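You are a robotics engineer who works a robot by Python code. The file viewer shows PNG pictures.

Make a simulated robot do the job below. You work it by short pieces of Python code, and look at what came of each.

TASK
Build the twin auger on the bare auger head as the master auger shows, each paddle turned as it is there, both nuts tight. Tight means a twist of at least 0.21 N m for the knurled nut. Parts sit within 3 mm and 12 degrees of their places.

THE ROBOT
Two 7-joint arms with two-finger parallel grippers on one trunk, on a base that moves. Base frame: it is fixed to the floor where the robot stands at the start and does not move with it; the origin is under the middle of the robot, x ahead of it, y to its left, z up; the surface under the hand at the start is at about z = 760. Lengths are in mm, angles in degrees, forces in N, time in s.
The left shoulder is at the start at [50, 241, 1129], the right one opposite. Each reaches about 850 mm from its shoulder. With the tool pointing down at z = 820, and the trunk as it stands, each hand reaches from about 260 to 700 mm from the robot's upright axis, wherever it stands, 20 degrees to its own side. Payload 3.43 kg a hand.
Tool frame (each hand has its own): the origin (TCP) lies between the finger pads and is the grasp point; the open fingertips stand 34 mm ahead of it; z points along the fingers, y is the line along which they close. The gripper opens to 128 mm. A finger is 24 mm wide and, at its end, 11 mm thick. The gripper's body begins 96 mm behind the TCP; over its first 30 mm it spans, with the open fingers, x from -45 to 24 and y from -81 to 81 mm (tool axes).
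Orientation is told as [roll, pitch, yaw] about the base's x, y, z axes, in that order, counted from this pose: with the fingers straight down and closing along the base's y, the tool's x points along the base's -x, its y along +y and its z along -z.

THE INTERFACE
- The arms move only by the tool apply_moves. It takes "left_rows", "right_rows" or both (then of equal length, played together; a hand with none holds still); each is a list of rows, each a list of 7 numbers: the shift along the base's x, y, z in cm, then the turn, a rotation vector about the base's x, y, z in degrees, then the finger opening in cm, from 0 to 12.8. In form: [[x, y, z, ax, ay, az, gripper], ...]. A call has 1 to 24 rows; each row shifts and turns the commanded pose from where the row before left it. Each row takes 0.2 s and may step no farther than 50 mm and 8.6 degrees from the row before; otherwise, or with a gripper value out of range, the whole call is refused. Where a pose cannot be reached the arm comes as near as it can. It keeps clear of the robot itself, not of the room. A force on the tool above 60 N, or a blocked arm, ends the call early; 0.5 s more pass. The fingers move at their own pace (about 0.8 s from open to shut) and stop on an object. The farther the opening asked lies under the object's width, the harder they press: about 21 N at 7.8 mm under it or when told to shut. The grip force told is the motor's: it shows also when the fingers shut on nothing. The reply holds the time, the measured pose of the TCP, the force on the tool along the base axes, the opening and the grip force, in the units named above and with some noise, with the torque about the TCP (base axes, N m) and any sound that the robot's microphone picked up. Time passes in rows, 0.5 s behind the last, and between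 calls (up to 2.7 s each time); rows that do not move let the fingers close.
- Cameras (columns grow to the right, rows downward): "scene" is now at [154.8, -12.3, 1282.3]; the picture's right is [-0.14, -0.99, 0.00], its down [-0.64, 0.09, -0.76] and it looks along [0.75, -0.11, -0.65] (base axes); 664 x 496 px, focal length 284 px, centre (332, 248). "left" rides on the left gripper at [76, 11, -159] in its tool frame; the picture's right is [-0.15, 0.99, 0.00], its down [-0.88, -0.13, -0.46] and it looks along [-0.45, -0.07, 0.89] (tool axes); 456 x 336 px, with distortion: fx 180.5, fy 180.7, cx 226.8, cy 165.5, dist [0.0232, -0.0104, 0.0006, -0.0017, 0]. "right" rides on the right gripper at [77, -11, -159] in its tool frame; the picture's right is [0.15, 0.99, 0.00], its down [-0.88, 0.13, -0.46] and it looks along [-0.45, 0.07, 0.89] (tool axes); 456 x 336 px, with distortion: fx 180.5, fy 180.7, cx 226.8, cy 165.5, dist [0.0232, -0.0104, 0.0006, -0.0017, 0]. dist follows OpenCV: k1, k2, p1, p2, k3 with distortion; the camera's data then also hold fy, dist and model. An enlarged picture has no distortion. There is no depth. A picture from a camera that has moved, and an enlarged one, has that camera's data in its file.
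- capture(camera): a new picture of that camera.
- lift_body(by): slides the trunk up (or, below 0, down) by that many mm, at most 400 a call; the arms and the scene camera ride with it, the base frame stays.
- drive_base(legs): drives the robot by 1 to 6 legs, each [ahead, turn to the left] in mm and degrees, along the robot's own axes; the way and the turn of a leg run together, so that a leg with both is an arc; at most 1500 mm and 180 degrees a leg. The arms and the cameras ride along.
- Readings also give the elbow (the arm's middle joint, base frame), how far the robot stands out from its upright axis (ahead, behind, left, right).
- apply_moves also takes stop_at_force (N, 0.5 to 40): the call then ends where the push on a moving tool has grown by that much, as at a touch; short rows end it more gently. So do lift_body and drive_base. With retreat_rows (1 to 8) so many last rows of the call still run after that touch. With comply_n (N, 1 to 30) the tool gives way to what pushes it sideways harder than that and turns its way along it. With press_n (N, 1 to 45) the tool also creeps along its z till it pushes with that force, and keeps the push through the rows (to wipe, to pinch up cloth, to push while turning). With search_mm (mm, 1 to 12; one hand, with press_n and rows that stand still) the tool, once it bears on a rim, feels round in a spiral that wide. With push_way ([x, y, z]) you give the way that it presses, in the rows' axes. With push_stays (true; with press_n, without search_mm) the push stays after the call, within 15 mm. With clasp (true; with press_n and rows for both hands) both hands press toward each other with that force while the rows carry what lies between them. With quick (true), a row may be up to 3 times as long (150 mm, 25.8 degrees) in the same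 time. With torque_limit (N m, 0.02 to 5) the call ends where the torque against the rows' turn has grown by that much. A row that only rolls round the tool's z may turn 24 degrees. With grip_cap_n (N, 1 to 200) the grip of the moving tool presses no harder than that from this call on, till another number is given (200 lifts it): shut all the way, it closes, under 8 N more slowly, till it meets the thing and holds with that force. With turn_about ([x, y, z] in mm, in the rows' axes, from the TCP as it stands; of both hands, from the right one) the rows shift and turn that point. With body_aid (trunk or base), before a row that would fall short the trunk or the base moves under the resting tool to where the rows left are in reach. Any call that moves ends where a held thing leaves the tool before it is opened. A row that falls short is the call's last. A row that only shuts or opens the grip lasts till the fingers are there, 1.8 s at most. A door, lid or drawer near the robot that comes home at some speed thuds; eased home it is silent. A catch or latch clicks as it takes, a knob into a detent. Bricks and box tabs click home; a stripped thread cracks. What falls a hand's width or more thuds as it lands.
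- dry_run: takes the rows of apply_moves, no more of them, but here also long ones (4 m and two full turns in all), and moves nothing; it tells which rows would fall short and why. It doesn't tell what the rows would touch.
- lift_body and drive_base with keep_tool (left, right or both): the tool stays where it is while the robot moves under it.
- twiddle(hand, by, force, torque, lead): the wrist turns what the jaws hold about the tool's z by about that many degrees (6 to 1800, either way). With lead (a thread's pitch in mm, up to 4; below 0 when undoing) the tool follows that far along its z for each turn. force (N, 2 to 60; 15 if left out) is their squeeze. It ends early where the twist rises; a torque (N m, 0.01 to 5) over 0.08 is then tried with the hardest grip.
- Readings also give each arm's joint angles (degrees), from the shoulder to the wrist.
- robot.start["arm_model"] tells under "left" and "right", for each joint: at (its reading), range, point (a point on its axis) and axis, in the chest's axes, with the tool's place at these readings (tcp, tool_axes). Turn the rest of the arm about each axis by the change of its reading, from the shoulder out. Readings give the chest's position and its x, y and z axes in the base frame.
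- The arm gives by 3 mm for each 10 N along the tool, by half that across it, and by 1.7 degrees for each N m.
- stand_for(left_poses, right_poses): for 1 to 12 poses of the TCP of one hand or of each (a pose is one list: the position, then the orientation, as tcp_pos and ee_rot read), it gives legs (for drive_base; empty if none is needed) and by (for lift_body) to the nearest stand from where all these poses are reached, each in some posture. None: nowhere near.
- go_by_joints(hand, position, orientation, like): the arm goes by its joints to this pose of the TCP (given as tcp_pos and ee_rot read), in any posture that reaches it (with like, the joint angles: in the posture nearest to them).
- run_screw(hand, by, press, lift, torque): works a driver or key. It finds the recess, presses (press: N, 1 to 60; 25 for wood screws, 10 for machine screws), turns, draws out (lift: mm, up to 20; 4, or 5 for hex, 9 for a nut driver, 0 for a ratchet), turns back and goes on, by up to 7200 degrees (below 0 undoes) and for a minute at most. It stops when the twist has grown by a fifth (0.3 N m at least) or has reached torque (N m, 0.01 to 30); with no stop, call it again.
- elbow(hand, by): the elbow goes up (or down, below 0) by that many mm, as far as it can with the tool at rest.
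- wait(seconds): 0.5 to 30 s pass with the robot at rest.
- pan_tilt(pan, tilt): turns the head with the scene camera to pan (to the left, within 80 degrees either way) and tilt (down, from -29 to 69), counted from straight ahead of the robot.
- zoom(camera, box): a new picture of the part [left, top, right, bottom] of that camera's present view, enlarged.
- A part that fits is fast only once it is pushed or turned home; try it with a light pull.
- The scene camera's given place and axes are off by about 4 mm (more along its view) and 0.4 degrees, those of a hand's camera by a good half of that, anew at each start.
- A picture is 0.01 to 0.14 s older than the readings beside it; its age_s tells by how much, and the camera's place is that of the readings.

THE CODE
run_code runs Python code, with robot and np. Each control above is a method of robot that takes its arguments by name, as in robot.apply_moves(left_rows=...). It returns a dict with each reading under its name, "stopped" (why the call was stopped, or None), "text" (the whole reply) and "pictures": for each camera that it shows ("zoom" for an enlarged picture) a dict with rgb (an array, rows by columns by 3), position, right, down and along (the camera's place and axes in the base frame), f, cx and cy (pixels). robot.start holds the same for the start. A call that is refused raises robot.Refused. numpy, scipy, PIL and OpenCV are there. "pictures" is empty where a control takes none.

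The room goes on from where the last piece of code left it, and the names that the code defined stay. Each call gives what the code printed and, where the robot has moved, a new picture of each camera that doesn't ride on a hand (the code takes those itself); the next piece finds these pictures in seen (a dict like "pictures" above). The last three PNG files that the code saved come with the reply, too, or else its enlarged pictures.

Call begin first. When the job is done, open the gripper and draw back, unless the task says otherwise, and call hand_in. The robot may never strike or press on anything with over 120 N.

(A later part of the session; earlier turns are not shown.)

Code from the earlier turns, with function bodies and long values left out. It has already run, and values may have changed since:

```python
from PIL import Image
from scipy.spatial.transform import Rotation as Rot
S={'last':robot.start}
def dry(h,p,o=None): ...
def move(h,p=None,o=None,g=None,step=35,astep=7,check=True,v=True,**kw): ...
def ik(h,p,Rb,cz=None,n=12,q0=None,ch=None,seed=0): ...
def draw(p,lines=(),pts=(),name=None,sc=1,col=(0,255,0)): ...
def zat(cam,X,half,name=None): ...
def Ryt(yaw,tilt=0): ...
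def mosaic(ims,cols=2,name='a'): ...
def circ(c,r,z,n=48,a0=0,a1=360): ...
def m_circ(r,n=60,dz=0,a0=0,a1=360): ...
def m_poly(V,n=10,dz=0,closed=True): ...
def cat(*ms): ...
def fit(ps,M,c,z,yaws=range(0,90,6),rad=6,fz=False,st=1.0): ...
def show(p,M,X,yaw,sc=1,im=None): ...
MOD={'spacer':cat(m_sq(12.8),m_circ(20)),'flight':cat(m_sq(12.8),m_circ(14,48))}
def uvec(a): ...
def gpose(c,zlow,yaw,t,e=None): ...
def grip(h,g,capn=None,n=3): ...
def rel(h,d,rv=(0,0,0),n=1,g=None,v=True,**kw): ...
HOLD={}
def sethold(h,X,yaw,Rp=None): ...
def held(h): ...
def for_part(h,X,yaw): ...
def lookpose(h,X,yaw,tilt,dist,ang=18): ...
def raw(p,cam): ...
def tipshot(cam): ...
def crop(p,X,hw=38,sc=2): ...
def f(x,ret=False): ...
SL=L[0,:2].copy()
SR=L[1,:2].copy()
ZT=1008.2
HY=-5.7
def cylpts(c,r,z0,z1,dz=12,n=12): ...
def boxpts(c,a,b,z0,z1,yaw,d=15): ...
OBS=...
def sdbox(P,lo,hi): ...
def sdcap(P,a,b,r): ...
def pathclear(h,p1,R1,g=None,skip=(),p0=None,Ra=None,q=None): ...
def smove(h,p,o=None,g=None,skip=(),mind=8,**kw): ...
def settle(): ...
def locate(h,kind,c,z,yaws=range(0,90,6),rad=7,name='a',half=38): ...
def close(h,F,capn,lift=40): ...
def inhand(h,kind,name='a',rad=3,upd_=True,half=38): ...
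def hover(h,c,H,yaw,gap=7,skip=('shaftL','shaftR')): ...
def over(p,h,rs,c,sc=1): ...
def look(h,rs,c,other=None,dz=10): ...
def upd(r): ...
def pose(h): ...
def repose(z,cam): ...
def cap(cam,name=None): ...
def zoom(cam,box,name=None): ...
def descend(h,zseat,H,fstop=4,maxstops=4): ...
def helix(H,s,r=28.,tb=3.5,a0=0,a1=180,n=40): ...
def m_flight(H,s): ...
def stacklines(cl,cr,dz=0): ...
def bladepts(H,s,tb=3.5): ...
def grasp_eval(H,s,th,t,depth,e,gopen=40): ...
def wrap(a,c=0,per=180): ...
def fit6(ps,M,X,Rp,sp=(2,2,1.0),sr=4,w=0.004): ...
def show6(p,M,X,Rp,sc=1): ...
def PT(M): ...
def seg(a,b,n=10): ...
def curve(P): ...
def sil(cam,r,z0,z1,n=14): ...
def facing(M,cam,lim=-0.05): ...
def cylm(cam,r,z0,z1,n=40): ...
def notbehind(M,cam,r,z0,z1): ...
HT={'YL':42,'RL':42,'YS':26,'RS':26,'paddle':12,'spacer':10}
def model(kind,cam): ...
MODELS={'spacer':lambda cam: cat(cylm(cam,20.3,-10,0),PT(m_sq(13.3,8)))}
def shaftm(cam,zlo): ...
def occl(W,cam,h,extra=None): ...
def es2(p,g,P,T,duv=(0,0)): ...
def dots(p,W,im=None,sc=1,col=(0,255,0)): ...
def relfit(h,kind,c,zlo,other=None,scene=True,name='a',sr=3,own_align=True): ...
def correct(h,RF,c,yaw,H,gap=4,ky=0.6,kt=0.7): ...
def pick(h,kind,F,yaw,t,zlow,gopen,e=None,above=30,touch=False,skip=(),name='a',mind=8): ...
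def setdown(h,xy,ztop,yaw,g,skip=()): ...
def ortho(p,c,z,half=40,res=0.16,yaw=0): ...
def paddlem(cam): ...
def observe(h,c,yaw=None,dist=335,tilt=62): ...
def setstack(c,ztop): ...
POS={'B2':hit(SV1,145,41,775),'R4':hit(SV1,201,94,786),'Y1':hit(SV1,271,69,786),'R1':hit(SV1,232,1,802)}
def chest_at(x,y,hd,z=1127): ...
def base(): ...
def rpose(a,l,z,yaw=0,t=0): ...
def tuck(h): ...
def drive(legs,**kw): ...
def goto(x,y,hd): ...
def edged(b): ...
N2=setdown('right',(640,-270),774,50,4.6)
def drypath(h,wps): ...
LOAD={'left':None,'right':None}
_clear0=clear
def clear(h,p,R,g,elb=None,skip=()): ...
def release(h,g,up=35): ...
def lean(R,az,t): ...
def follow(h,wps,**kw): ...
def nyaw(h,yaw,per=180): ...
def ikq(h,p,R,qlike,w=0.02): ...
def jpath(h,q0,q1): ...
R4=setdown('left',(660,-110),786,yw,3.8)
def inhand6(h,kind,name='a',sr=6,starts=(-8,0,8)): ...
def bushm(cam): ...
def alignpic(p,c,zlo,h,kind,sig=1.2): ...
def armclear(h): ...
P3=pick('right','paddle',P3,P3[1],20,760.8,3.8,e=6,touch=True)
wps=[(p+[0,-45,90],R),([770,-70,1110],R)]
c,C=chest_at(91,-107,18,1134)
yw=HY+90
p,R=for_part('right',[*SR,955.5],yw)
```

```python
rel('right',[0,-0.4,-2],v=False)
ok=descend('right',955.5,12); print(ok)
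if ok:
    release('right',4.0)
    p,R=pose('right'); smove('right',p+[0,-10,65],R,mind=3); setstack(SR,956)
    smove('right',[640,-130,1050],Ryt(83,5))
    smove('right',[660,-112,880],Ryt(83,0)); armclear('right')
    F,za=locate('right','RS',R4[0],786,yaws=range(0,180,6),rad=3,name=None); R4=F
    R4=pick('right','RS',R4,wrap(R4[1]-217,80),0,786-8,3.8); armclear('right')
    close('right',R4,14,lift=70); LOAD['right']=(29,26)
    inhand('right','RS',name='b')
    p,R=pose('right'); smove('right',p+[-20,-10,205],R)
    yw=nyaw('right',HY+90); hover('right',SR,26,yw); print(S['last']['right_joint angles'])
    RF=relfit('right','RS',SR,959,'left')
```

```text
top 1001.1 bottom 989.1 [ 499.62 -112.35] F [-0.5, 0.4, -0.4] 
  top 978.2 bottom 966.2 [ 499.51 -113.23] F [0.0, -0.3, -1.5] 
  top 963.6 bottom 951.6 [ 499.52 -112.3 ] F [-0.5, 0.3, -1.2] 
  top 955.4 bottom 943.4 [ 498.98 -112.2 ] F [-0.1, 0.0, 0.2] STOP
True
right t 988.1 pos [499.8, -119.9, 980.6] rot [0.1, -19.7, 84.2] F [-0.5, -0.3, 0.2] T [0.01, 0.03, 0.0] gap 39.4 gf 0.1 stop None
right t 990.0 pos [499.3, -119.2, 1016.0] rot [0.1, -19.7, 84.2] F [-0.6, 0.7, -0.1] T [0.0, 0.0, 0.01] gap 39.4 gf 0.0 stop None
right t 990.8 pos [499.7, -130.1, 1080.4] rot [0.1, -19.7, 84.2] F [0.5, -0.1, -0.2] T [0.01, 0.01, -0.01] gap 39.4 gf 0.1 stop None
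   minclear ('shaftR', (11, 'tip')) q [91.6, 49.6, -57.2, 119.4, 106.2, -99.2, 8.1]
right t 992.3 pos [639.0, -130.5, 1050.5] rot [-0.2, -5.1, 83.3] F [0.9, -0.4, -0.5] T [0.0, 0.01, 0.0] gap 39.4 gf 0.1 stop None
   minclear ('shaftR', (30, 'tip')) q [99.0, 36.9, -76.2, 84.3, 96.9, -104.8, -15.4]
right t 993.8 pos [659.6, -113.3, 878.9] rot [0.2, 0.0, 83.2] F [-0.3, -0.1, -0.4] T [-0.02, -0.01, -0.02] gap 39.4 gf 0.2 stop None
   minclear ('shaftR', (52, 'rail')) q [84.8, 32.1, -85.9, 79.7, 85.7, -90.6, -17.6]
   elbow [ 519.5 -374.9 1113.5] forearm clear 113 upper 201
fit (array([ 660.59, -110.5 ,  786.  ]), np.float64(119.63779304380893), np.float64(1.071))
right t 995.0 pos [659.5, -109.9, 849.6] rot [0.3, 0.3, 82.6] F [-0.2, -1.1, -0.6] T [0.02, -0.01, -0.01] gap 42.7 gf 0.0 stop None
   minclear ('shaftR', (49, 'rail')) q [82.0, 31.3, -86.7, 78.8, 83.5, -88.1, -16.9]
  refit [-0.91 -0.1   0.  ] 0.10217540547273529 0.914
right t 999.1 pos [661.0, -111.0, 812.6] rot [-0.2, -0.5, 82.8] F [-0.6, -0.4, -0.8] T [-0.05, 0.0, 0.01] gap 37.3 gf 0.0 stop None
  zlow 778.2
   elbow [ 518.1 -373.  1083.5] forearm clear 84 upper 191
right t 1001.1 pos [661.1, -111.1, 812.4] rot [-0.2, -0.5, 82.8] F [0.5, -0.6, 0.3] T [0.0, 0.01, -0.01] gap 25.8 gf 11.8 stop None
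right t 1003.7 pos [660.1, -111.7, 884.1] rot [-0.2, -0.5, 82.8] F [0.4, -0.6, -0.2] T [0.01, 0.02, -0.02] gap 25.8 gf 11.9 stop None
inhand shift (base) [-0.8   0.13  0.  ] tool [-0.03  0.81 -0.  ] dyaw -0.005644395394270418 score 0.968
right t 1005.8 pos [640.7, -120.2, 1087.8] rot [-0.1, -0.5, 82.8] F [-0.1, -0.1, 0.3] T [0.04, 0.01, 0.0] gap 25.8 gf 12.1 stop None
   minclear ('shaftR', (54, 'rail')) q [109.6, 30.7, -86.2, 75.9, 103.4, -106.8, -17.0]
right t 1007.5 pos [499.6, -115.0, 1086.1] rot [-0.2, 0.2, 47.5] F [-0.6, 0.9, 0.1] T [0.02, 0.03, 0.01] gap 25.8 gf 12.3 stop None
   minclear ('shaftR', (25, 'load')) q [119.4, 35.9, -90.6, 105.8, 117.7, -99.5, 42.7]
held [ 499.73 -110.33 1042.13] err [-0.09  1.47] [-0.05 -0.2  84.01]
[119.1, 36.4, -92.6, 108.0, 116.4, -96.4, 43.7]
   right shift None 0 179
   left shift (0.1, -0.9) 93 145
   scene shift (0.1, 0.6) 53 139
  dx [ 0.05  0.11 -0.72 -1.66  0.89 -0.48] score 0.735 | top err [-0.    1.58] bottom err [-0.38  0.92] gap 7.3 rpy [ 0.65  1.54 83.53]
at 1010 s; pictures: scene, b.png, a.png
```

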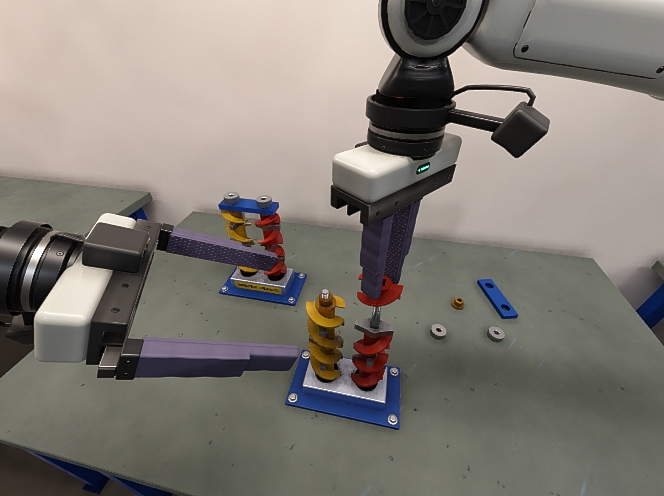

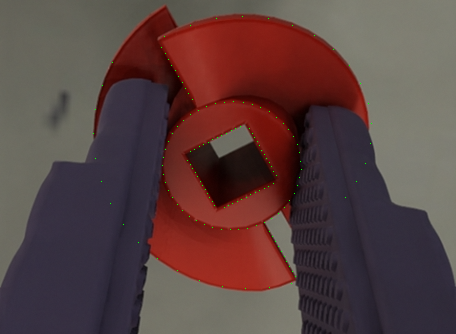

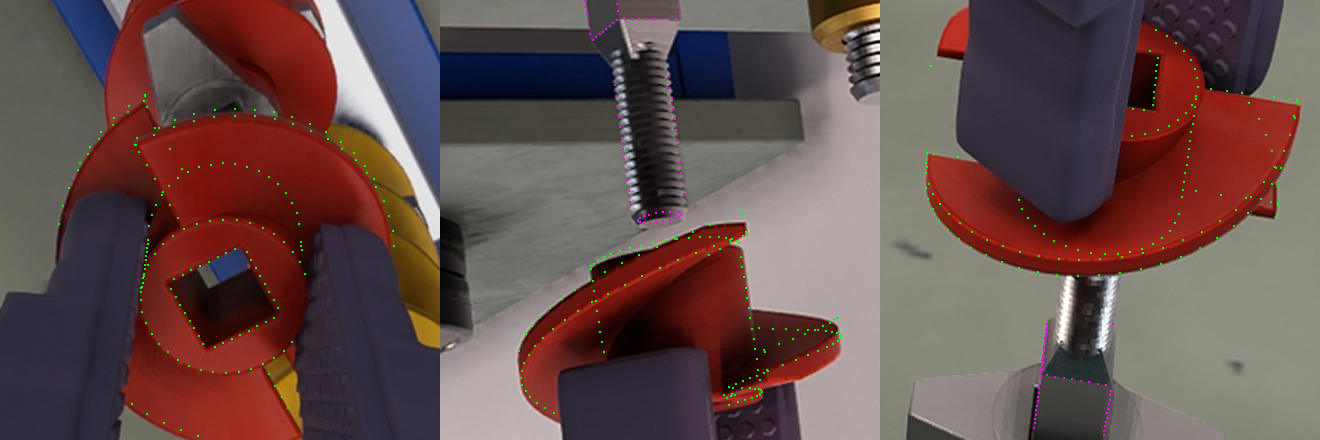

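```python
rel('right',[0.2,-1.3,-2],v=False)
ok=descend('right',981.5,26); print(ok)
if ok:
    release('right',3.8)
    p,R=pose('right'); smove('right',p+[0,0,40],R,mind=3); setstack(SR,982)
    smove('right',[640,-250,1050],Ryt(40,0))
    smove('right',[732,-335,870],Ryt(20,0),g=3.6)
    F,za=locate('right','bush',POS['B1'],777,yaws=[0],rad=5,name=None); B1=(F[0],0.)
    B1=pick('right','bush',B1,20,0,765.3,3.4); B1=(B1[0],0.)
    close('right',B1,14,lift=70); LOAD['right']=(15,17)
    inhand('right','bush',name='b'); sethold('right',held('right')[0],0.)
    smove('right',[600,-200,1080],Ryt(20,0))
    hover('right',SR,17,0,gap=4); print(S['last']['right_joint angles'])
    RF=relfit('right','bush',SR,984,'left',sr=1.0)
```

```text
top 1015.4 bottom 989.4 [ 499.94 -111.49] F [0.1, 0.5, -1.0] 
  top 991.4 bottom 965.4 [ 499.26 -111.36] F [0.1, 0.4, -1.4] 
  top 981.4 bottom 955.4 [ 499.36 -112.04] F [-0.2, 1.1, 0.5] STOP
True
right t 1018.4 pos [499.1, -112.9, 1007.2] rot [-0.2, -0.5, 47.1] F [0.7, -0.3, -0.5] T [0.0, -0.05, -0.03] gap 37.9 gf 0.1 stop None
right t 1020.1 pos [498.4, -112.0, 1043.6] rot [-0.2, -0.6, 47.1] F [0.3, -0.5, 0.2] T [0.0, -0.03, 0.04] gap 37.9 gf 0.0 stop None
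right t 1020.9 pos [500.8, -112.2, 1082.1] rot [-0.2, -0.6, 47.1] F [-0.4, -0.5, -0.1] T [0.02, -0.02, 0.04] gap 37.9 gf 0.1 stop None
   minclear ('shaftR', (11, 'tip')) q [118.7, 36.2, -89.8, 106.5, 116.9, -99.2, 43.7]
right t 1022.6 pos [637.8, -251.9, 1050.2] rot [0.3, 0.0, 40.2] F [-0.1, -1.1, -0.4] T [0.0, 0.02, -0.05] gap 37.9 gf 0.1 stop None
   minclear ('shaftR', (33, 'tip')) q [113.2, 53.0, -95.2, 91.1, 104.6, -102.8, 17.1]
right t 1024.6 pos [730.3, -334.5, 870.3] rot [-0.1, 0.2, 20.2] F [0.0, 0.1, -0.4] T [-0.01, -0.02, -0.02] gap 36.1 gf 0.0 stop None
   minclear ('shaftR', (139, 'finger')) q [95.1, 54.2, -103.9, 71.7, 95.9, -81.8, 14.8]
fit (array([ 730.23, -333.14,  777.  ]), np.float64(2.1717550548989712), np.float64(1.468))
right t 1026.2 pos [729.5, -333.6, 840.0] rot [-0.1, 0.1, 19.9] F [0.0, 0.2, 0.0] T [0.03, -0.02, 0.0] gap 34.1 gf 0.1 stop None
   minclear ('head', (202, 'finger')) q [91.6, 53.7, -104.0, 71.4, 94.9, -78.4, 15.4]
  refit [-0.54 -0.44  0.  ] 2.6442242321844187 1.332
right t 1030.3 pos [732.0, -332.9, 797.8] rot [0.4, 0.0, 20.4] F [-0.2, 0.2, -0.3] T [0.03, -0.03, 0.02] gap 34.1 gf 0.1 stop None
  zlow 764.3
right t 1032.3 pos [732.0, -333.1, 797.7] rot [0.4, 0.0, 20.4] F [-0.4, -0.1, -0.1] T [0.03, -0.04, -0.03] gap 27.4 gf 12.2 stop None
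right t 1035.0 pos [729.7, -333.6, 867.5] rot [0.4, 0.0, 20.3] F [-0.9, 0.1, -0.9] T [0.0, 0.0, -0.01] gap 27.4 gf 12.5 stop None
inhand shift (base) [2.22 1.51 0.  ] tool [-2.6   0.64  0.01] dyaw -0.6187837255010208 score 1.151
right t 1037.7 pos [599.3, -199.8, 1079.9] rot [-0.3, -0.3, 20.1] F [-0.2, 0.9, -0.5] T [0.02, -0.02, -0.01] gap 27.4 gf 12.4 stop None
   minclear ('shaftR', (100, 'tip')) q [114.7, 47.3, -91.4, 95.5, 108.3, -104.9, 48.6]
right t 1039.0 pos [498.7, -114.7, 1069.1] rot [0.7, 0.0, 20.4] F [-0.1, -0.1, -0.7] T [0.03, 0.03, 0.04] gap 27.4 gf 12.5 stop None
   minclear ('shaftR', (22, 'load')) q [115.3, 37.2, -88.9, 108.5, 114.8, -98.3, 71.3]
held [ 500.52 -109.86 1029.05] err [0.7  1.94] [ 0.23 -0.19  0.08]
[113.5, 37.5, -89.8, 110.3, 112.5, -96.4, 72.0]
   right shift None 0 120
   left shift (1.2, -0.3) 44 38
   scene shift (0.1, 0.5) 14 87
  dx [-0.11 -0.37  0.03 -2.49  1.52  0.76] score 0.772 | top err [-0.59  0.47] bottom err [-0.96 -0.36] gap 4.6 rpy [-2.78  1.29  0.8 ]
at 1041 s; pictures: scene, b.png, a.png
```

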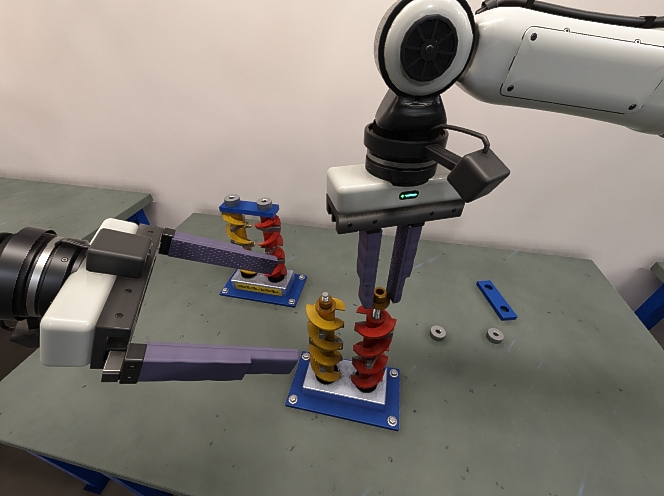

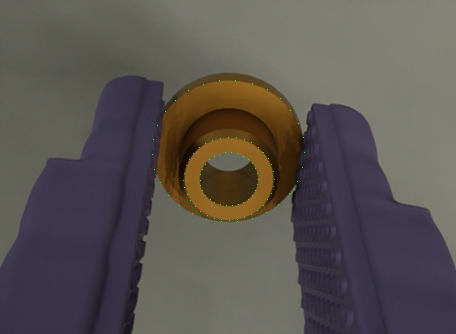

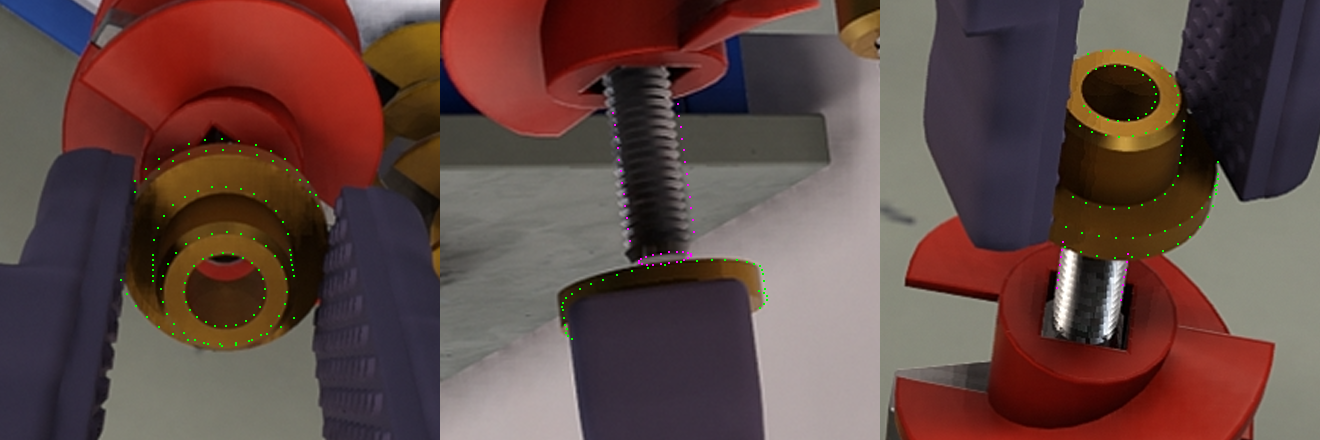

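```python
rel('right',[0,0,20],n=4,v=False)
p,R=pose('right'); smove('right',[590,-170,1080],R,step=15)
smove('right',[650,-150,860],R,step=20)
B1=setdown('right',(650,-150),777,0,3.8); print(B1)
F,za=locate('right','bush',B1[0],777,yaws=[0],rad=4,name='a'); B1=(F[0],0.)
```

```text
right t 1044.7 pos [590.2, -171.1, 1079.0] rot [0.0, -0.2, 20.4] F [-0.5, 0.0, -1.1] T [0.01, -0.01, -0.01] gap 27.4 gf 11.6 stop None
   minclear ('shaftR', (25, 'load')) q [113.5, 43.2, -90.1, 95.3, 108.7, -104.0, 52.1]
right t 1047.6 pos [650.9, -150.8, 860.6] rot [0.0, -0.2, 20.4] F [0.4, -0.2, -0.8] T [-0.01, 0.02, -0.01] gap 27.4 gf 12.2 stop None
   minclear ('shaftR', (53, 'cam')) q [92.5, 38.9, -99.9, 87.2, 92.2, -81.7, 45.7]
right t 1048.2 pos [648.8, -151.8, 826.5] rot [0.4, -0.3, 19.9] F [0.4, -0.3, -0.7] T [0.0, 0.01, -0.03] gap 27.4 gf 12.2 stop None
   minclear ('shaftR', (48, 'cam')) q [89.0, 39.0, -101.4, 86.8, 90.0, -77.4, 46.2]
right t 1051.8 pos [649.2, -149.4, 796.3] rot [0.6, 0.1, 20.5] F [0.2, -0.5, -0.3] T [0.04, 0.01, -0.02] gap 27.4 gf 12.6 stop stopped in row 6 (right hand): the force on the tool changed by as much as was asked; the commanded pose now lies on the row's line, as far along as the tool got
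  set at [ 649.95 -149.24  775.22]
right t 1052.9 pos [649.2, -149.5, 796.3] rot [0.6, 0.1, 20.5] F [-0.1, -0.4, -0.4] T [-0.01, 0.01, 0.01] gap 38.3 gf 0.2 stop None
right t 1054.8 pos [648.4, -150.4, 831.1] rot [0.6, 0.1, 20.5] F [0.6, 0.2, -0.1] T [0.02, -0.01, -0.01] gap 38.3 gf 0.0 stop None
(array([ 649.95, -149.24,  777.  ]), np.float64(0.1443523461090789))
fit (array([ 649.61, -149.17,  777.  ]), np.float64(2.8585008674677), np.float64(1.355))
at 1055 s; pictures: scene, a.png
```

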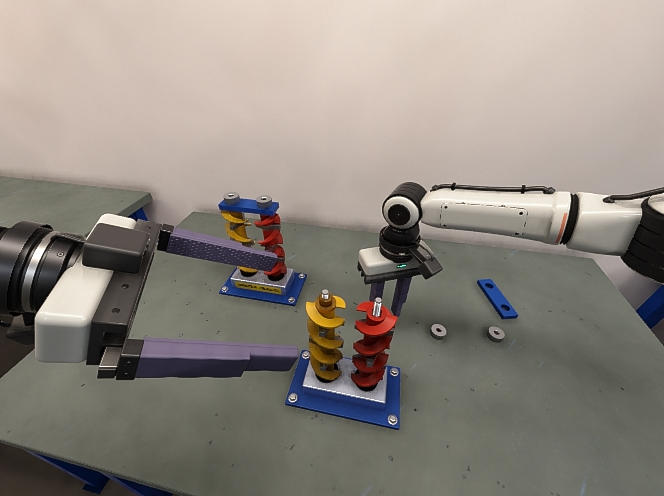

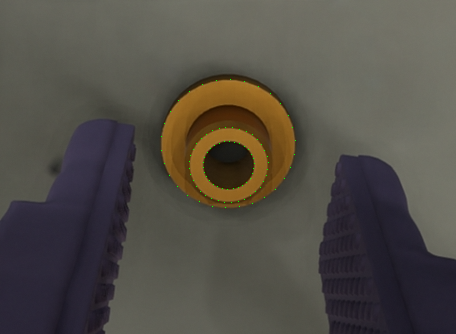

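```python
B1=pick('right','bush',B1,20,0,767.0,3.4,above=20); B1=(B1[0],0.)
r=close('right',B1,14,lift=70); LOAD['right']=(15,17)
assert r['right_finger_gap']<21
inhand('right','bush',name='b'); sethold('right',held('right')[0],0.)
smove('right',[620,-160,1080],Ryt(20,0))
hover('right',SR,17,0,gap=4); print(S['last']['right_joint angles'])
RF=relfit('right','bush',SR,984,'left',sr=1.0)
```

```text
right t 1056.1 pos [649.9, -149.1, 831.9] rot [0.2, 0.3, 19.9] F [-0.5, -0.2, 0.8] T [0.01, 0.01, -0.01] gap 34.4 gf 0.1 stop None
   minclear ('shaftR', (45, 'cam')) q [88.6, 38.3, -100.0, 85.8, 89.9, -79.2, 45.9]
  refit [-0.05 -0.97  0.  ] 2.8371022177207212 1.373
right t 1060.1 pos [650.3, -150.0, 800.1] rot [0.0, -0.3, 20.4] F [-0.6, 0.7, 0.5] T [-0.02, 0.0, 0.01] gap 34.4 gf 0.1 stop None
  zlow 766.6
right t 1062.3 pos [650.3, -150.0, 800.0] rot [0.0, -0.3, 20.4] F [-0.1, -0.8, 0.0] T [-0.01, 0.03, 0.0] gap 17.4 gf 12.5 stop None
right t 1064.8 pos [648.4, -148.8, 871.6] rot [0.0, -0.3, 20.4] F [0.4, -0.3, -0.3] T [-0.02, 0.01, -0.01] gap 17.4 gf 12.3 stop None
inhand shift (base) [0.41 0.82 0.  ] tool [-0.67  0.63  0.  ] dyaw 2.4257763770358625 score 1.02
right t 1067.2 pos [619.4, -159.6, 1080.7] rot [-0.3, 0.2, 19.9] F [0.7, 0.3, -0.6] T [-0.02, 0.0, 0.01] gap 17.4 gf 12.4 stop None
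   minclear ('shaftR', (58, 'cam')) q [111.7, 38.8, -88.7, 85.9, 106.2, -106.2, 47.9]
right t 1068.5 pos [500.3, -113.2, 1071.7] rot [0.0, -0.1, 20.3] F [0.4, 0.2, -0.3] T [0.0, -0.02, -0.03] gap 17.4 gf 12.2 stop None
   minclear ('shaftR', (22, 'load')) q [113.8, 36.4, -85.9, 107.6, 114.0, -101.0, 72.2]
held [ 499.87 -112.58 1029.35] err [ 0.05 -0.78] [ 0.08  0.06 -0.12]
[113.2, 37.0, -88.1, 109.3, 112.8, -98.4, 72.3]
   right shift None 0 85
   left shift (1.4, -0.3) 44 58
   scene shift (0.1, 0.5) 14 66
  dx [ 0.31  0.14 -0.81 -0.24  0.02  0.08] score 0.751 | top err [ 0.27 -0.65] bottom err [ 0.24 -0.7 ] gap 3.3 rpy [-0.16  0.09 -0.03]
at 1071 s; pictures: scene, b.png, a.png
```

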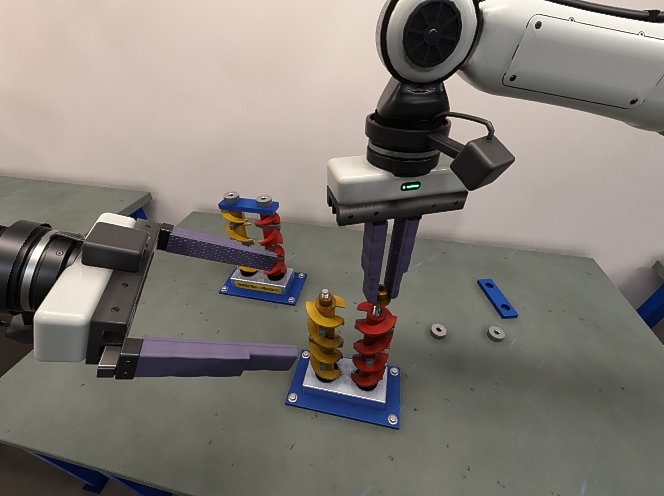

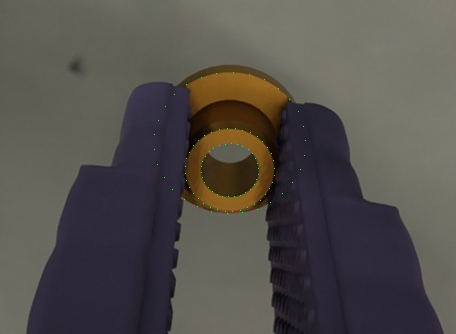

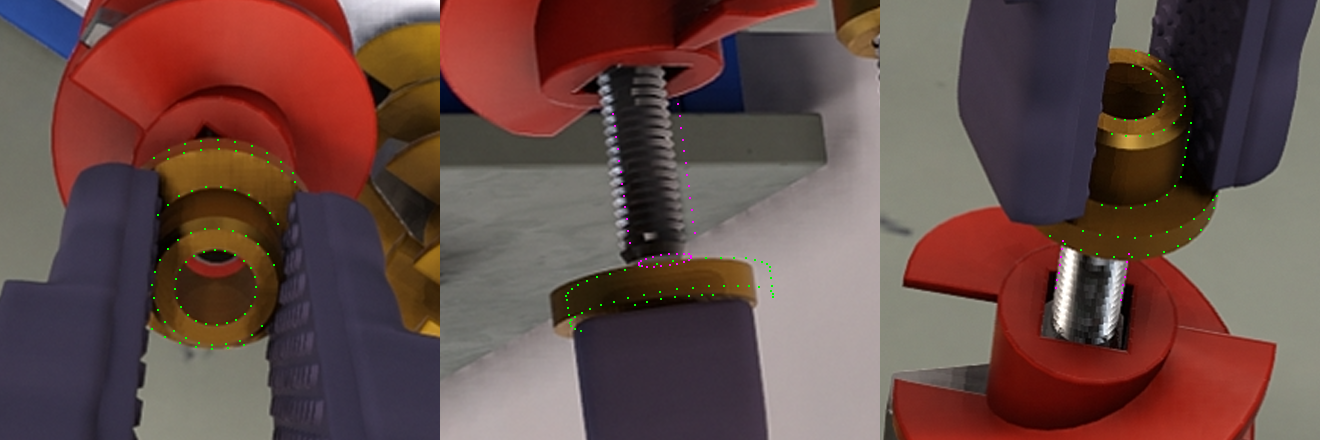

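```python
rel('right',[0.2,0.8,0],v=False)
r=rel('right',[0,0,-11],n=10,stop_at_force=3); X,_=held('right'); print(X,X[2]-17)
if not r['stopped']:
    r=rel('right',[0,0,-(X[2]-17-978)],n=12,stop_at_force=4); X,_=held('right'); print(X,X[2]-17)
settle(); mosaic([zat('left',[*SR,1000],38),zat('right',[*SR,1000],38)])
```

```text
right t 1073.7 pos [500.8, -111.4, 1040.8] rot [0.1, -0.1, 20.3] F [-0.6, -0.3, -0.6] T [0.0, -0.02, 0.0] gap 17.4 gf 12.2 stop None
[ 499.66 -110.73 1017.09] 1000.0907180961964
right t 1076.8 pos [499.5, -111.7, 1022.9] rot [0.1, -0.1, 20.3] F [-0.4, 0.2, 0.7] T [-0.04, 0.0, 0.02] gap 17.4 gf 12.7 stop stopped in row 12 (right hand): the force on the tool changed by as much as was asked; the commanded pose now lies on the row's line, as far along as the tool got
[ 499.56 -111.07  998.78] 981.783796677547
at 1077 s; pictures: scene, a.png
```

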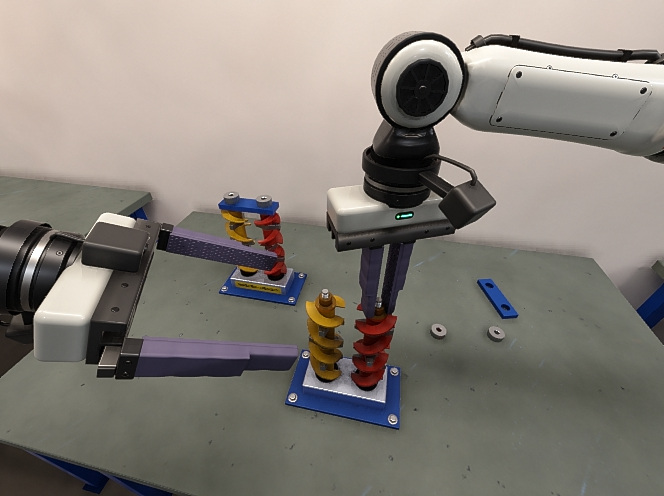

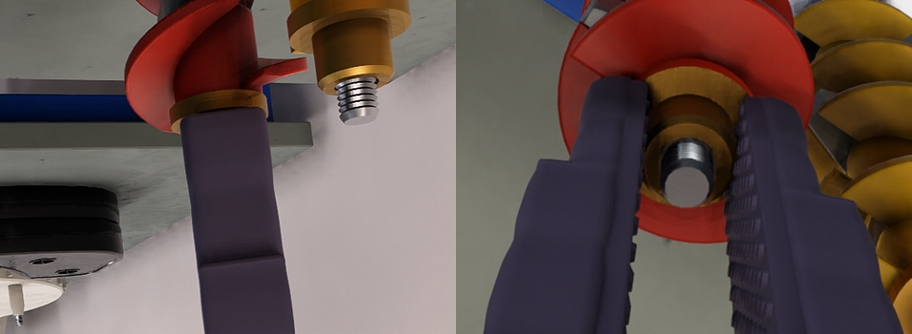

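```python
release('right',3.4)
p,R=pose('right'); smove('right',p+[0,0,25],R,mind=3)
smove('right',[640,-260,1050],Ryt(20,0))
bc=(POS['brA']+POS['brB'])/2
smove('right',[bc[0],bc[1],880],Ryt(10,0),g=7)
settle(); za=zat('right',bc,70)
Image.fromarray(ortho(za,bc,772,half=70,res=.2,yaw=10.7)).save('a.png')
```

```text
right t 1078.4 pos [499.4, -111.7, 1022.9] rot [0.1, -0.1, 20.3] F [0.2, -1.2, -0.1] T [-0.04, 0.04, 0.02] gap 34.2 gf 0.0 stop None
right t 1080.2 pos [499.3, -110.6, 1057.7] rot [0.1, -0.1, 20.3] F [-0.5, -0.3, 0.7] T [0.0, 0.0, -0.01] gap 34.2 gf 0.1 stop None
right t 1080.8 pos [499.2, -111.6, 1083.2] rot [0.1, -0.2, 20.3] F [0.2, -0.3, -0.3] T [0.04, -0.02, 0.0] gap 34.2 gf 0.2 stop None
   minclear ('shaftR', (18, 'tip')) q [115.0, 35.8, -85.3, 106.1, 115.2, -102.1, 71.8]
right t 1082.6 pos [639.3, -260.5, 1048.1] rot [0.1, -0.1, 20.3] F [0.9, 0.2, -0.5] T [0.01, 0.04, 0.02] gap 34.2 gf 0.0 stop None
   minclear ('shaftR', (34, 'tip')) q [110.0, 54.3, -90.5, 91.2, 102.3, -105.2, 36.4]
right t 1084.8 pos [760.1, -429.9, 881.7] rot [-0.1, 0.1, 9.6] F [0.1, -0.2, 0.5] T [-0.05, -0.03, 0.02] gap 70.2 gf 0.1 stop None
   minclear ('shaftR', (131, 'finger')) q [91.1, 57.0, -95.7, 56.2, 93.1, -86.5, 7.6]
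at 1085 s; pictures: scene, a.png
```

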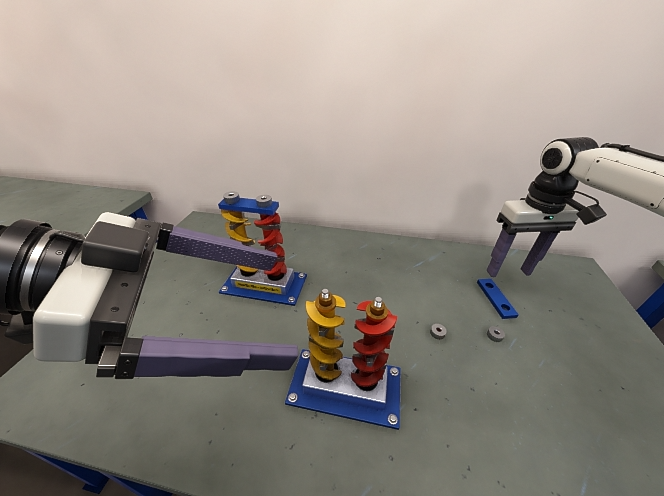

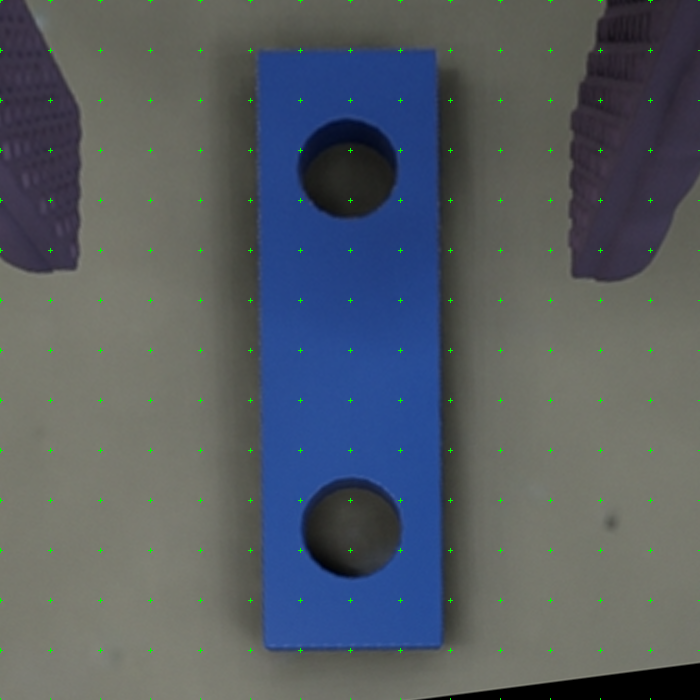

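```python
def sh(M,d): return M[0]+d,M[1]
MOD['bridge']=cat(m_poly([[60,18],[-60,18],[-60,-18],[60,-18]],16),sh(m_circ(10,36),[36,0,0]),sh(m_circ(10,36),[-36,0,0])); HT['bridge']=12
BR=fit(za,MOD['bridge'],bc,772,yaws=[9,11,13],rad=2); print(BR)
h='right'; c=BR[0]; yaw=BR[1]
p,R=gpose(c,790,yaw,0); smove(h,p,R,g=5.2); settle()
z=zat(h,c,72); BR=fit(z,MOD['bridge'],c,772,yaws=[yaw],rad=2); print(BR)
p,R=gpose(BR[0],776,BR[1],0); move(h,p,R,step=8,v=False); r=rel(h,[0,0,-14],n=7,stop_at_force=3); assert not r['stopped']
close(h,BR,25,lift=60); LOAD[h]=(62,12)
settle(); X,Rp=held(h); z=zat(h,X,80); F=fit(z,MOD['bridge'],X,X[2],yaws=[BR[1]],rad=2); print(F[0]-X,F[1]-BR[1],F[2]); sethold(h,F[0],F[1])
Image.fromarray(show(z,MOD['bridge'],F[0],F[1],2)).save('a.png')
```

```text
(array([ 758.51, -431.34,  772.  ]), np.float64(11.316154139925922), np.float64(1.187))
right t 1086.4 pos [758.0, -430.4, 824.7] rot [0.1, -0.1, 11.6] F [-0.4, 0.5, -0.6] T [-0.04, 0.0, -0.01] gap 52.3 gf 0.0 stop None
   minclear ('head', (272, 'finger')) q [83.8, 56.3, -95.9, 54.9, 93.8, -78.9, 5.0]
(array([ 758.77, -431.01,  772.  ]), np.float64(11.362076144973477), np.float64(1.148))
right t 1089.8 pos [758.9, -432.5, 795.2] rot [0.2, -0.1, 11.6] F [0.4, 0.0, 1.1] T [0.0, 0.0, 0.04] gap 52.3 gf 0.1 stop None
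right t 1091.5 pos [758.8, -432.4, 795.0] rot [-0.1, 0.1, 11.6] F [0.3, -0.2, 0.0] T [0.05, -0.04, 0.01] gap 35.7 gf 21.5 stop None
right t 1093.7 pos [758.5, -432.7, 856.1] rot [-0.1, 0.1, 11.5] F [-0.5, -0.8, -0.5] T [0.0, -0.03, -0.01] gap 35.7 gf 20.9 stop None
[-0.86  0.4   0.  ] -0.03293564238110669 0.972
at 1094 s; pictures: scene, a.png
```

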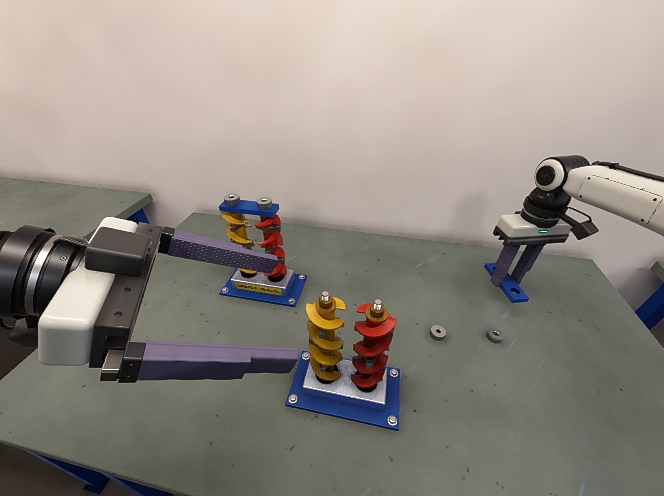

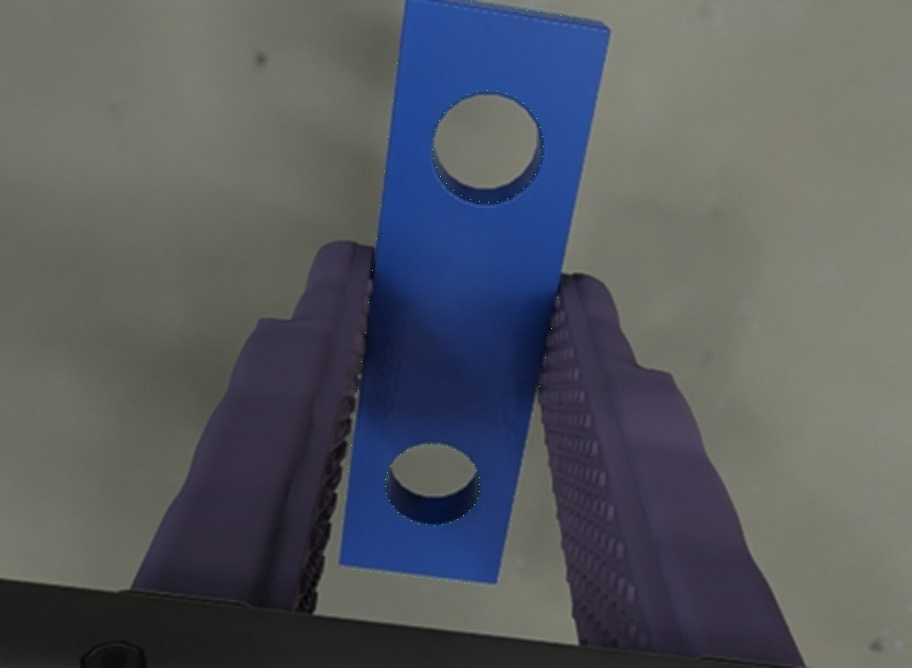

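```python
observe('left',SL,yaw=-62,dist=345)
HM=(SL+SR)/2; yw=HY+90
p,R=for_part(h,[660,-280,960],60); smove(h,p,R)
p,R=for_part(h,[600,-170,1050],yw); smove(h,p,R)
hover(h,HM,12,yw,gap=4); print(S['last']['right_joint angles'])
p,R=for_part(h,[*HM,1014],yw); move(h,p,R,step=2,stop_at_force=3,check=False)
settle(); X,Rp=held(h); print(X,Rot.from_matrix(Rp).as_euler('xyz',degrees=True))
def brview():
    X,Rp=held(h); ims=[]; out=[]
    for c_,s in ((SR,-1),(SL,1)):
        hc=X+Rp@[36*s,0,0]; z=zat(h,np.r_[c_,ZT],38)
        F=fit(z,cat(m_circ(3.9,30)),np.r_[c_,ZT],ZT,yaws=[0],rad=2,st=.5); out.append(hc[:2]-F[0][:2]); print('  stud seen',F[0][:2]-c_,'hole-stud',out[-1])
        ims.append(draw(crop(z,np.r_[c_,ZT],100,2),[circ(F[0],3.9,ZT),circ(hc,10,hc[2])]))
    mosaic(ims); return out
E=brview(); zat('scene',X,70,'b');
```

```text
left t 1095.3 pos [419.9, 99.6, 1070.8] rot [0.0, -62.0, -61.9] F [-0.4, 0.1, 0.6] T [-0.01, 0.01, 0.01] gap 127.5 gf 0.1 stop None
   minclear ('shaftL', (70, 'tip')) q [-53.2, 108.5, 58.5, 128.7, 144.5, -34.9, -51.1]
right t 1097.2 pos [661.1, -279.1, 981.5] rot [0.1, 0.0, 60.2] F [0.2, -0.6, -1.0] T [0.02, 0.01, -0.01] gap 35.7 gf 21.3 stop None
   minclear ('shaftR', (142, 'load')) q [100.9, 57.3, -90.3, 91.1, 96.2, -98.6, -7.7]
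right t 1098.7 pos [599.6, -170.4, 1073.4] rot [-0.2, 0.2, 84.3] F [-0.9, -0.4, -0.8] T [0.03, 0.02, 0.01] gap 35.7 gf 20.8 stop None
   minclear ('shaftR', (55, 'load')) q [111.1, 42.5, -88.0, 93.3, 106.5, -105.2, -12.9]
right t 1100.0 pos [503.7, -75.8, 1065.2] rot [-0.2, 0.2, 84.7] F [-0.6, -0.2, -1.2] T [0.02, 0.01, 0.0] gap 35.7 gf 21.2 stop None
   minclear ('shaftL', (22, 'load')) q [112.9, 29.6, -87.5, 102.4, 112.4, -99.1, 8.5]
held [ 504.05  -76.88 1024.72] err [ 0.68 -0.8 ] [ 0.11 -0.39 84.46]
[111.0, 30.7, -88.0, 104.4, 110.7, -97.2, 8.9]
right t 1103.6 pos [505.1, -74.7, 1036.9] rot [-0.2, 0.1, 84.1] F [0.0, 0.5, -1.1] T [0.03, 0.0, -0.01] gap 35.7 gf 20.8 stop None
[ 504.61  -75.88 1013.97] [ 0.    0.1  83.91]
  stud seen [1.01 0.  ] hole-stud [-0.04  0.12]
  stud seen [ 0.93 -0.12] hole-stud [0.58 0.38]
at 1104 s; pictures: scene, a.png, b.png
```

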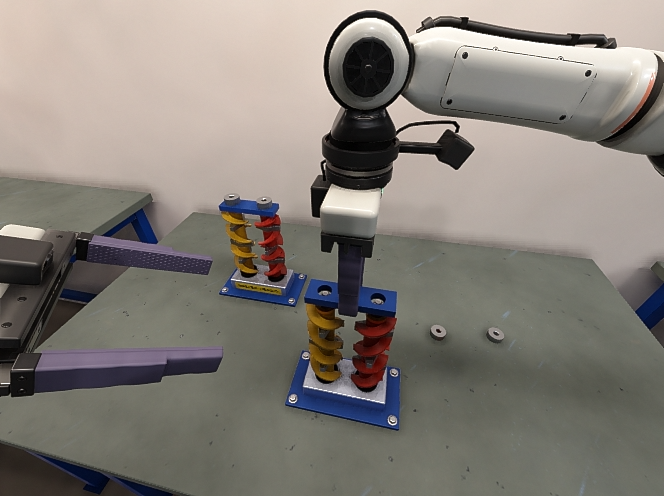

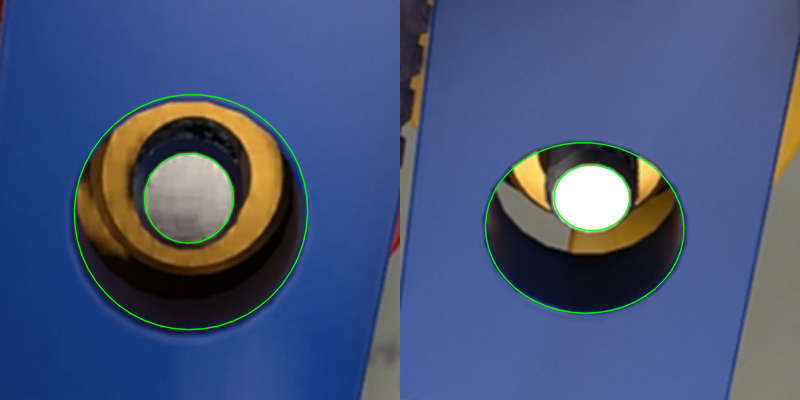

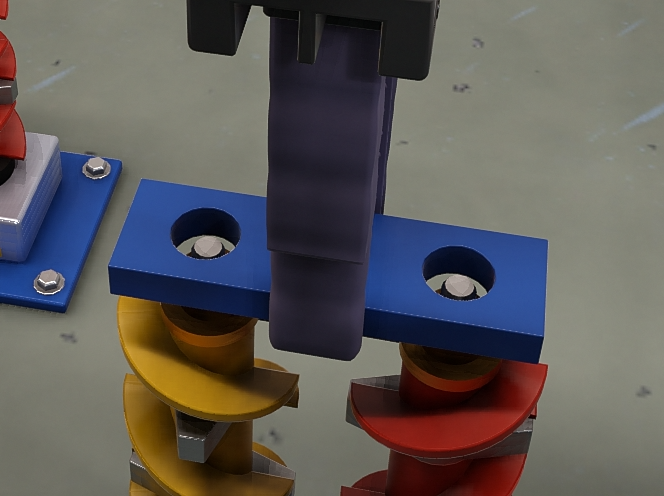

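```python
rel(h,[-0.3,-0.3,0],rv=[0,0,0.4],v=False)
r=rel(h,[0,0,-20],n=14,stop_at_force=5); X,Rp=held(h); print(X,X[2]-12)
settle(); mosaic([zat('left',[*HM,995],50),zat('right',[*HM,1000],70)]); zat('scene',X,70,'b');
```

```text
right t 1107.9 pos [503.1, -75.9, 1022.1] rot [-0.1, 0.0, 84.6] F [-0.3, 1.7, 1.0] T [0.06, 0.02, 0.02] gap 35.7 gf 21.1 stop stopped in row 14 (right hand): the force on the tool changed by as much as was asked; the commanded pose now lies on the row's line, as far along as the tool got
[503.18 -76.06 998.82] 986.8162886920875
at 1108 s; pictures: scene, a.png, b.png
```

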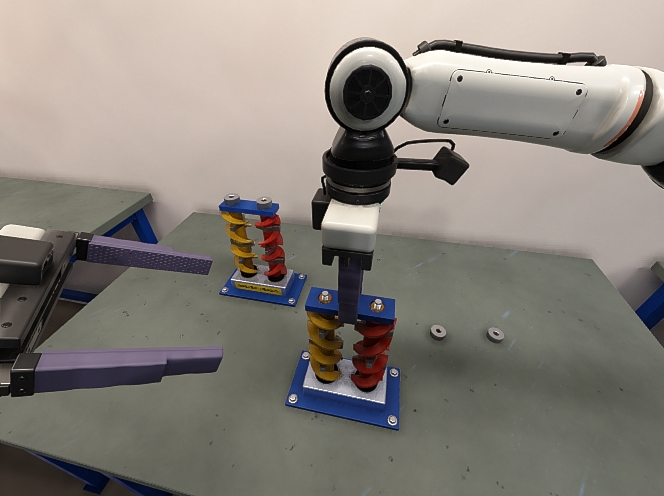

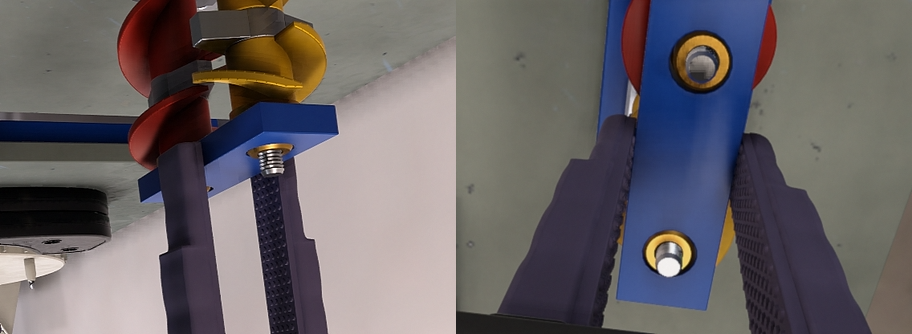

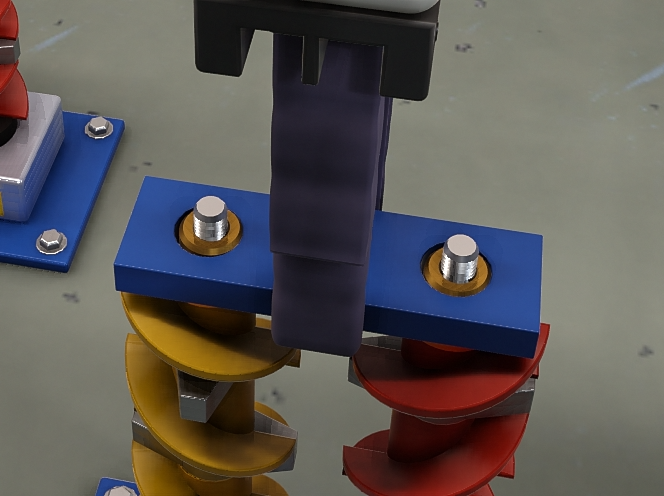

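```python
release(h,5.0)
OBS['bridge']=boxpts(HM,36,120,986,999,HY,d=10)
p,R=pose(h); smove(h,p+[0,0,25],R,mind=3)
smove(h,[630,-250,1040],Ryt(70,0))
smove(h,[640,-269,860],Ryt(60,0),g=4.6)
F,za=locate(h,'nut',N2[0],774,yaws=[0],rad=3,name=None); N2=(F[0],0.)
N2=pick(h,'nut',N2,60,0,763.5,4.4,above=25); N2=(N2[0],0.)
r=close(h,N2,14,lift=70); LOAD[h]=(16,14)
inhand(h,'nut',name='b'); sethold(h,held(h)[0],0.); print(HOLD[h][0])
smove(h,[620,-200,1070],Ryt(110,0))
smove(h,[560,-90,1075],Ryt(170,0)); print(S['last']['text'].count('allow'),[l for l in S['last']['text'].split('\n') if 'allow' in l])
```

```text
right t 1109.5 pos [503.1, -75.9, 1022.1] rot [-0.1, 0.0, 84.7] F [0.1, -1.0, 0.4] T [0.0, -0.02, 0.0] gap 50.5 gf 0.1 stop None
right t 1111.3 pos [504.0, -75.0, 1056.0] rot [-0.1, 0.0, 84.7] F [-0.6, -0.7, 0.4] T [0.01, 0.01, 0.02] gap 50.5 gf 0.1 stop None
right t 1112.0 pos [503.9, -76.4, 1082.1] rot [-0.1, 0.0, 84.7] F [0.6, -0.2, -0.7] T [-0.03, 0.03, -0.01] gap 50.5 gf 0.1 stop None
   minclear ('bridge', (24, 'tip')) q [113.2, 29.2, -85.0, 100.8, 113.2, -101.7, 8.4]
right t 1113.8 pos [629.5, -249.9, 1039.4] rot [-0.1, 0.3, 69.8] F [0.2, 0.7, -0.1] T [-0.02, -0.01, 0.03] gap 50.5 gf 0.0 stop None
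   minclear ('shaftR', (26, 'tip')) q [108.3, 54.1, -90.2, 94.4, 102.0, -104.0, -10.0]
right t 1115.4 pos [639.1, -270.1, 861.2] rot [-0.2, 0.0, 60.1] F [0.0, -0.3, -0.3] T [0.02, -0.03, 0.01] gap 45.4 gf 0.1 stop None
   minclear ('bridge', (90, 'rail')) q [91.6, 58.9, -99.8, 98.3, 89.4, -81.5, -2.6]
fit (array([ 640.87, -270.06,  774.  ]), np.float64(-0.6437089059880479), np.float64(1.352))
right t 1116.8 pos [641.5, -269.5, 832.6] rot [0.3, 0.2, 60.0] F [0.0, 0.3, 0.9] T [-0.01, -0.02, 0.0] gap 44.5 gf 0.0 stop None
   minclear ('head', (94, 'finger')) q [88.5, 57.8, -100.4, 96.2, 88.2, -78.7, -3.3]
  refit [ 0.57 -0.22  0.  ] -0.5329172107708957 1.199
right t 1120.8 pos [639.2, -269.9, 798.2] rot [0.1, -0.3, 59.8] F [-0.5, -0.4, 0.3] T [-0.02, 0.01, 0.01] gap 44.5 gf 0.0 stop None
  zlow 764.2
right t 1123.0 pos [639.2, -269.9, 798.2] rot [0.1, -0.3, 59.8] F [0.3, -0.2, -0.2] T [-0.01, -0.03, 0.0] gap 30.2 gf 12.5 stop None
right t 1125.7 pos [639.9, -270.1, 870.9] rot [0.1, -0.3, 59.8] F [0.0, 0.3, -1.0] T [0.03, 0.0, -0.01] gap 30.2 gf 12.3 stop None
inhand shift (base) [-0.46  0.34  0.  ] tool [-0.06  0.57  0.  ] dyaw 0.22095939141309803 score 0.83
[-0.22  0.57 24.19]
right t 1128.2 pos [619.9, -201.1, 1070.4] rot [0.2, 0.0, 110.2] F [0.8, -0.2, -1.7] T [-0.04, 0.0, -0.01] gap 30.2 gf 12.5 stop None
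   minclear ('bridge', (83, 'rail')) q [110.5, 45.9, -87.8, 90.7, 105.1, -106.7, -44.5]
right t 1130.4 pos [560.5, -90.7, 1075.7] rot [-0.2, 0.0, 170.0] F [-0.2, 0.1, -0.2] T [-0.02, -0.02, -0.02] gap 30.2 gf 12.1 stop None
   minclear ('bridge', (45, 'load')) q [110.2, 30.8, -85.2, 92.3, 108.5, -103.9, -87.3]
1 ["right joints allow a turn about the tool's z of: [280.0, -80.0]"]
at 1130 s; pictures: scene, b.png
```

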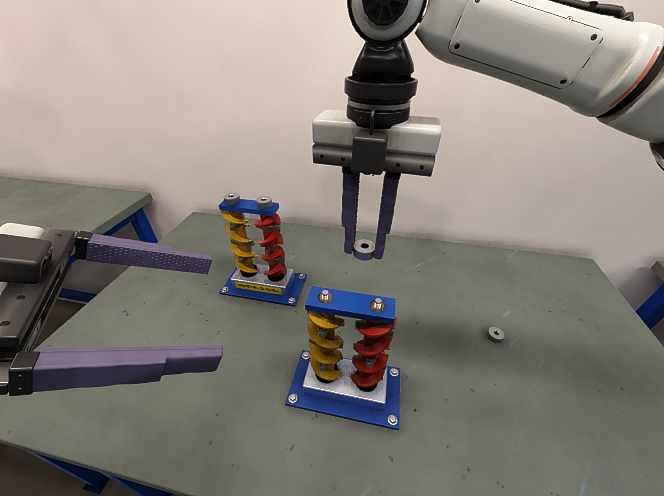

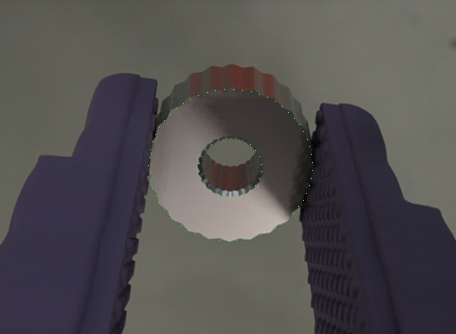

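```python
def nutm(cam):
    ms=[cylm(cam,15.3,-14,0,48)]
    if cam[2]>3: ms+=[PT(m_circ(5.9,24))]
    return cat(*ms)
MODELS['nut']=nutm
smove(h,[520,-50,1072],Ryt(212,0))
yw=Rot.from_matrix(held(h)[1]).as_euler('xyz',degrees=True)[2]
hover(h,SL,14,yw,gap=11); print(S['last']['right_joint angles'])
observe('left',SL,yaw=-62,dist=320,tilt=60)
RF=relfit(h,'nut',SL,999.5,'left',sr=1.0)
```

```text
right t 1131.9 pos [518.4, -49.9, 1071.6] rot [0.3, 0.2, -148.2] F [0.0, 0.0, -0.2] T [-0.05, -0.02, -0.02] gap 30.2 gf 12.4 stop None
   minclear ('shaftL', (26, 'load')) q [110.4, 24.3, -84.2, 94.4, 109.7, -102.5, -120.5]
right t 1132.6 pos [507.9, -40.0, 1077.3] rot [0.2, -0.4, -148.2] F [0.9, -1.0, -1.6] T [-0.02, 0.01, 0.02] gap 30.2 gf 12.6 stop None
   minclear ('shaftL', (25, 'load')) q [111.5, 22.4, -84.6, 94.0, 111.4, -102.0, -118.8]
held [ 507.9   -39.9  1032.63] err [0.98 0.44] [ -0.25  -0.29 151.97]
[109.5, 23.4, -85.1, 96.2, 109.7, -100.1, -118.2]
left t 1135.2 pos [433.6, 73.2, 1072.3] rot [0.3, -59.9, -62.3] F [-0.8, -0.9, 0.3] T [-0.02, 0.0, 0.01] gap 127.5 gf 0.0 stop None
   minclear ('bridge', (110, 'tip')) q [-52.1, 115.8, 58.9, 128.0, 142.7, -31.2, -45.1]
   right shift None 0 96
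   left shift (-0.4, -0.0) 44 37
   scene shift (0.2, 0.5) 15 77
  dx [-0.07 -0.04  0.38  0.97 -0.53  0.  ] score 1.090 | top err [0.84 0.44] bottom err [0.93 0.77] gap 10.9 rpy [ -1.37  -0.27 151.99]
at 1136 s; pictures: scene, a.png
```

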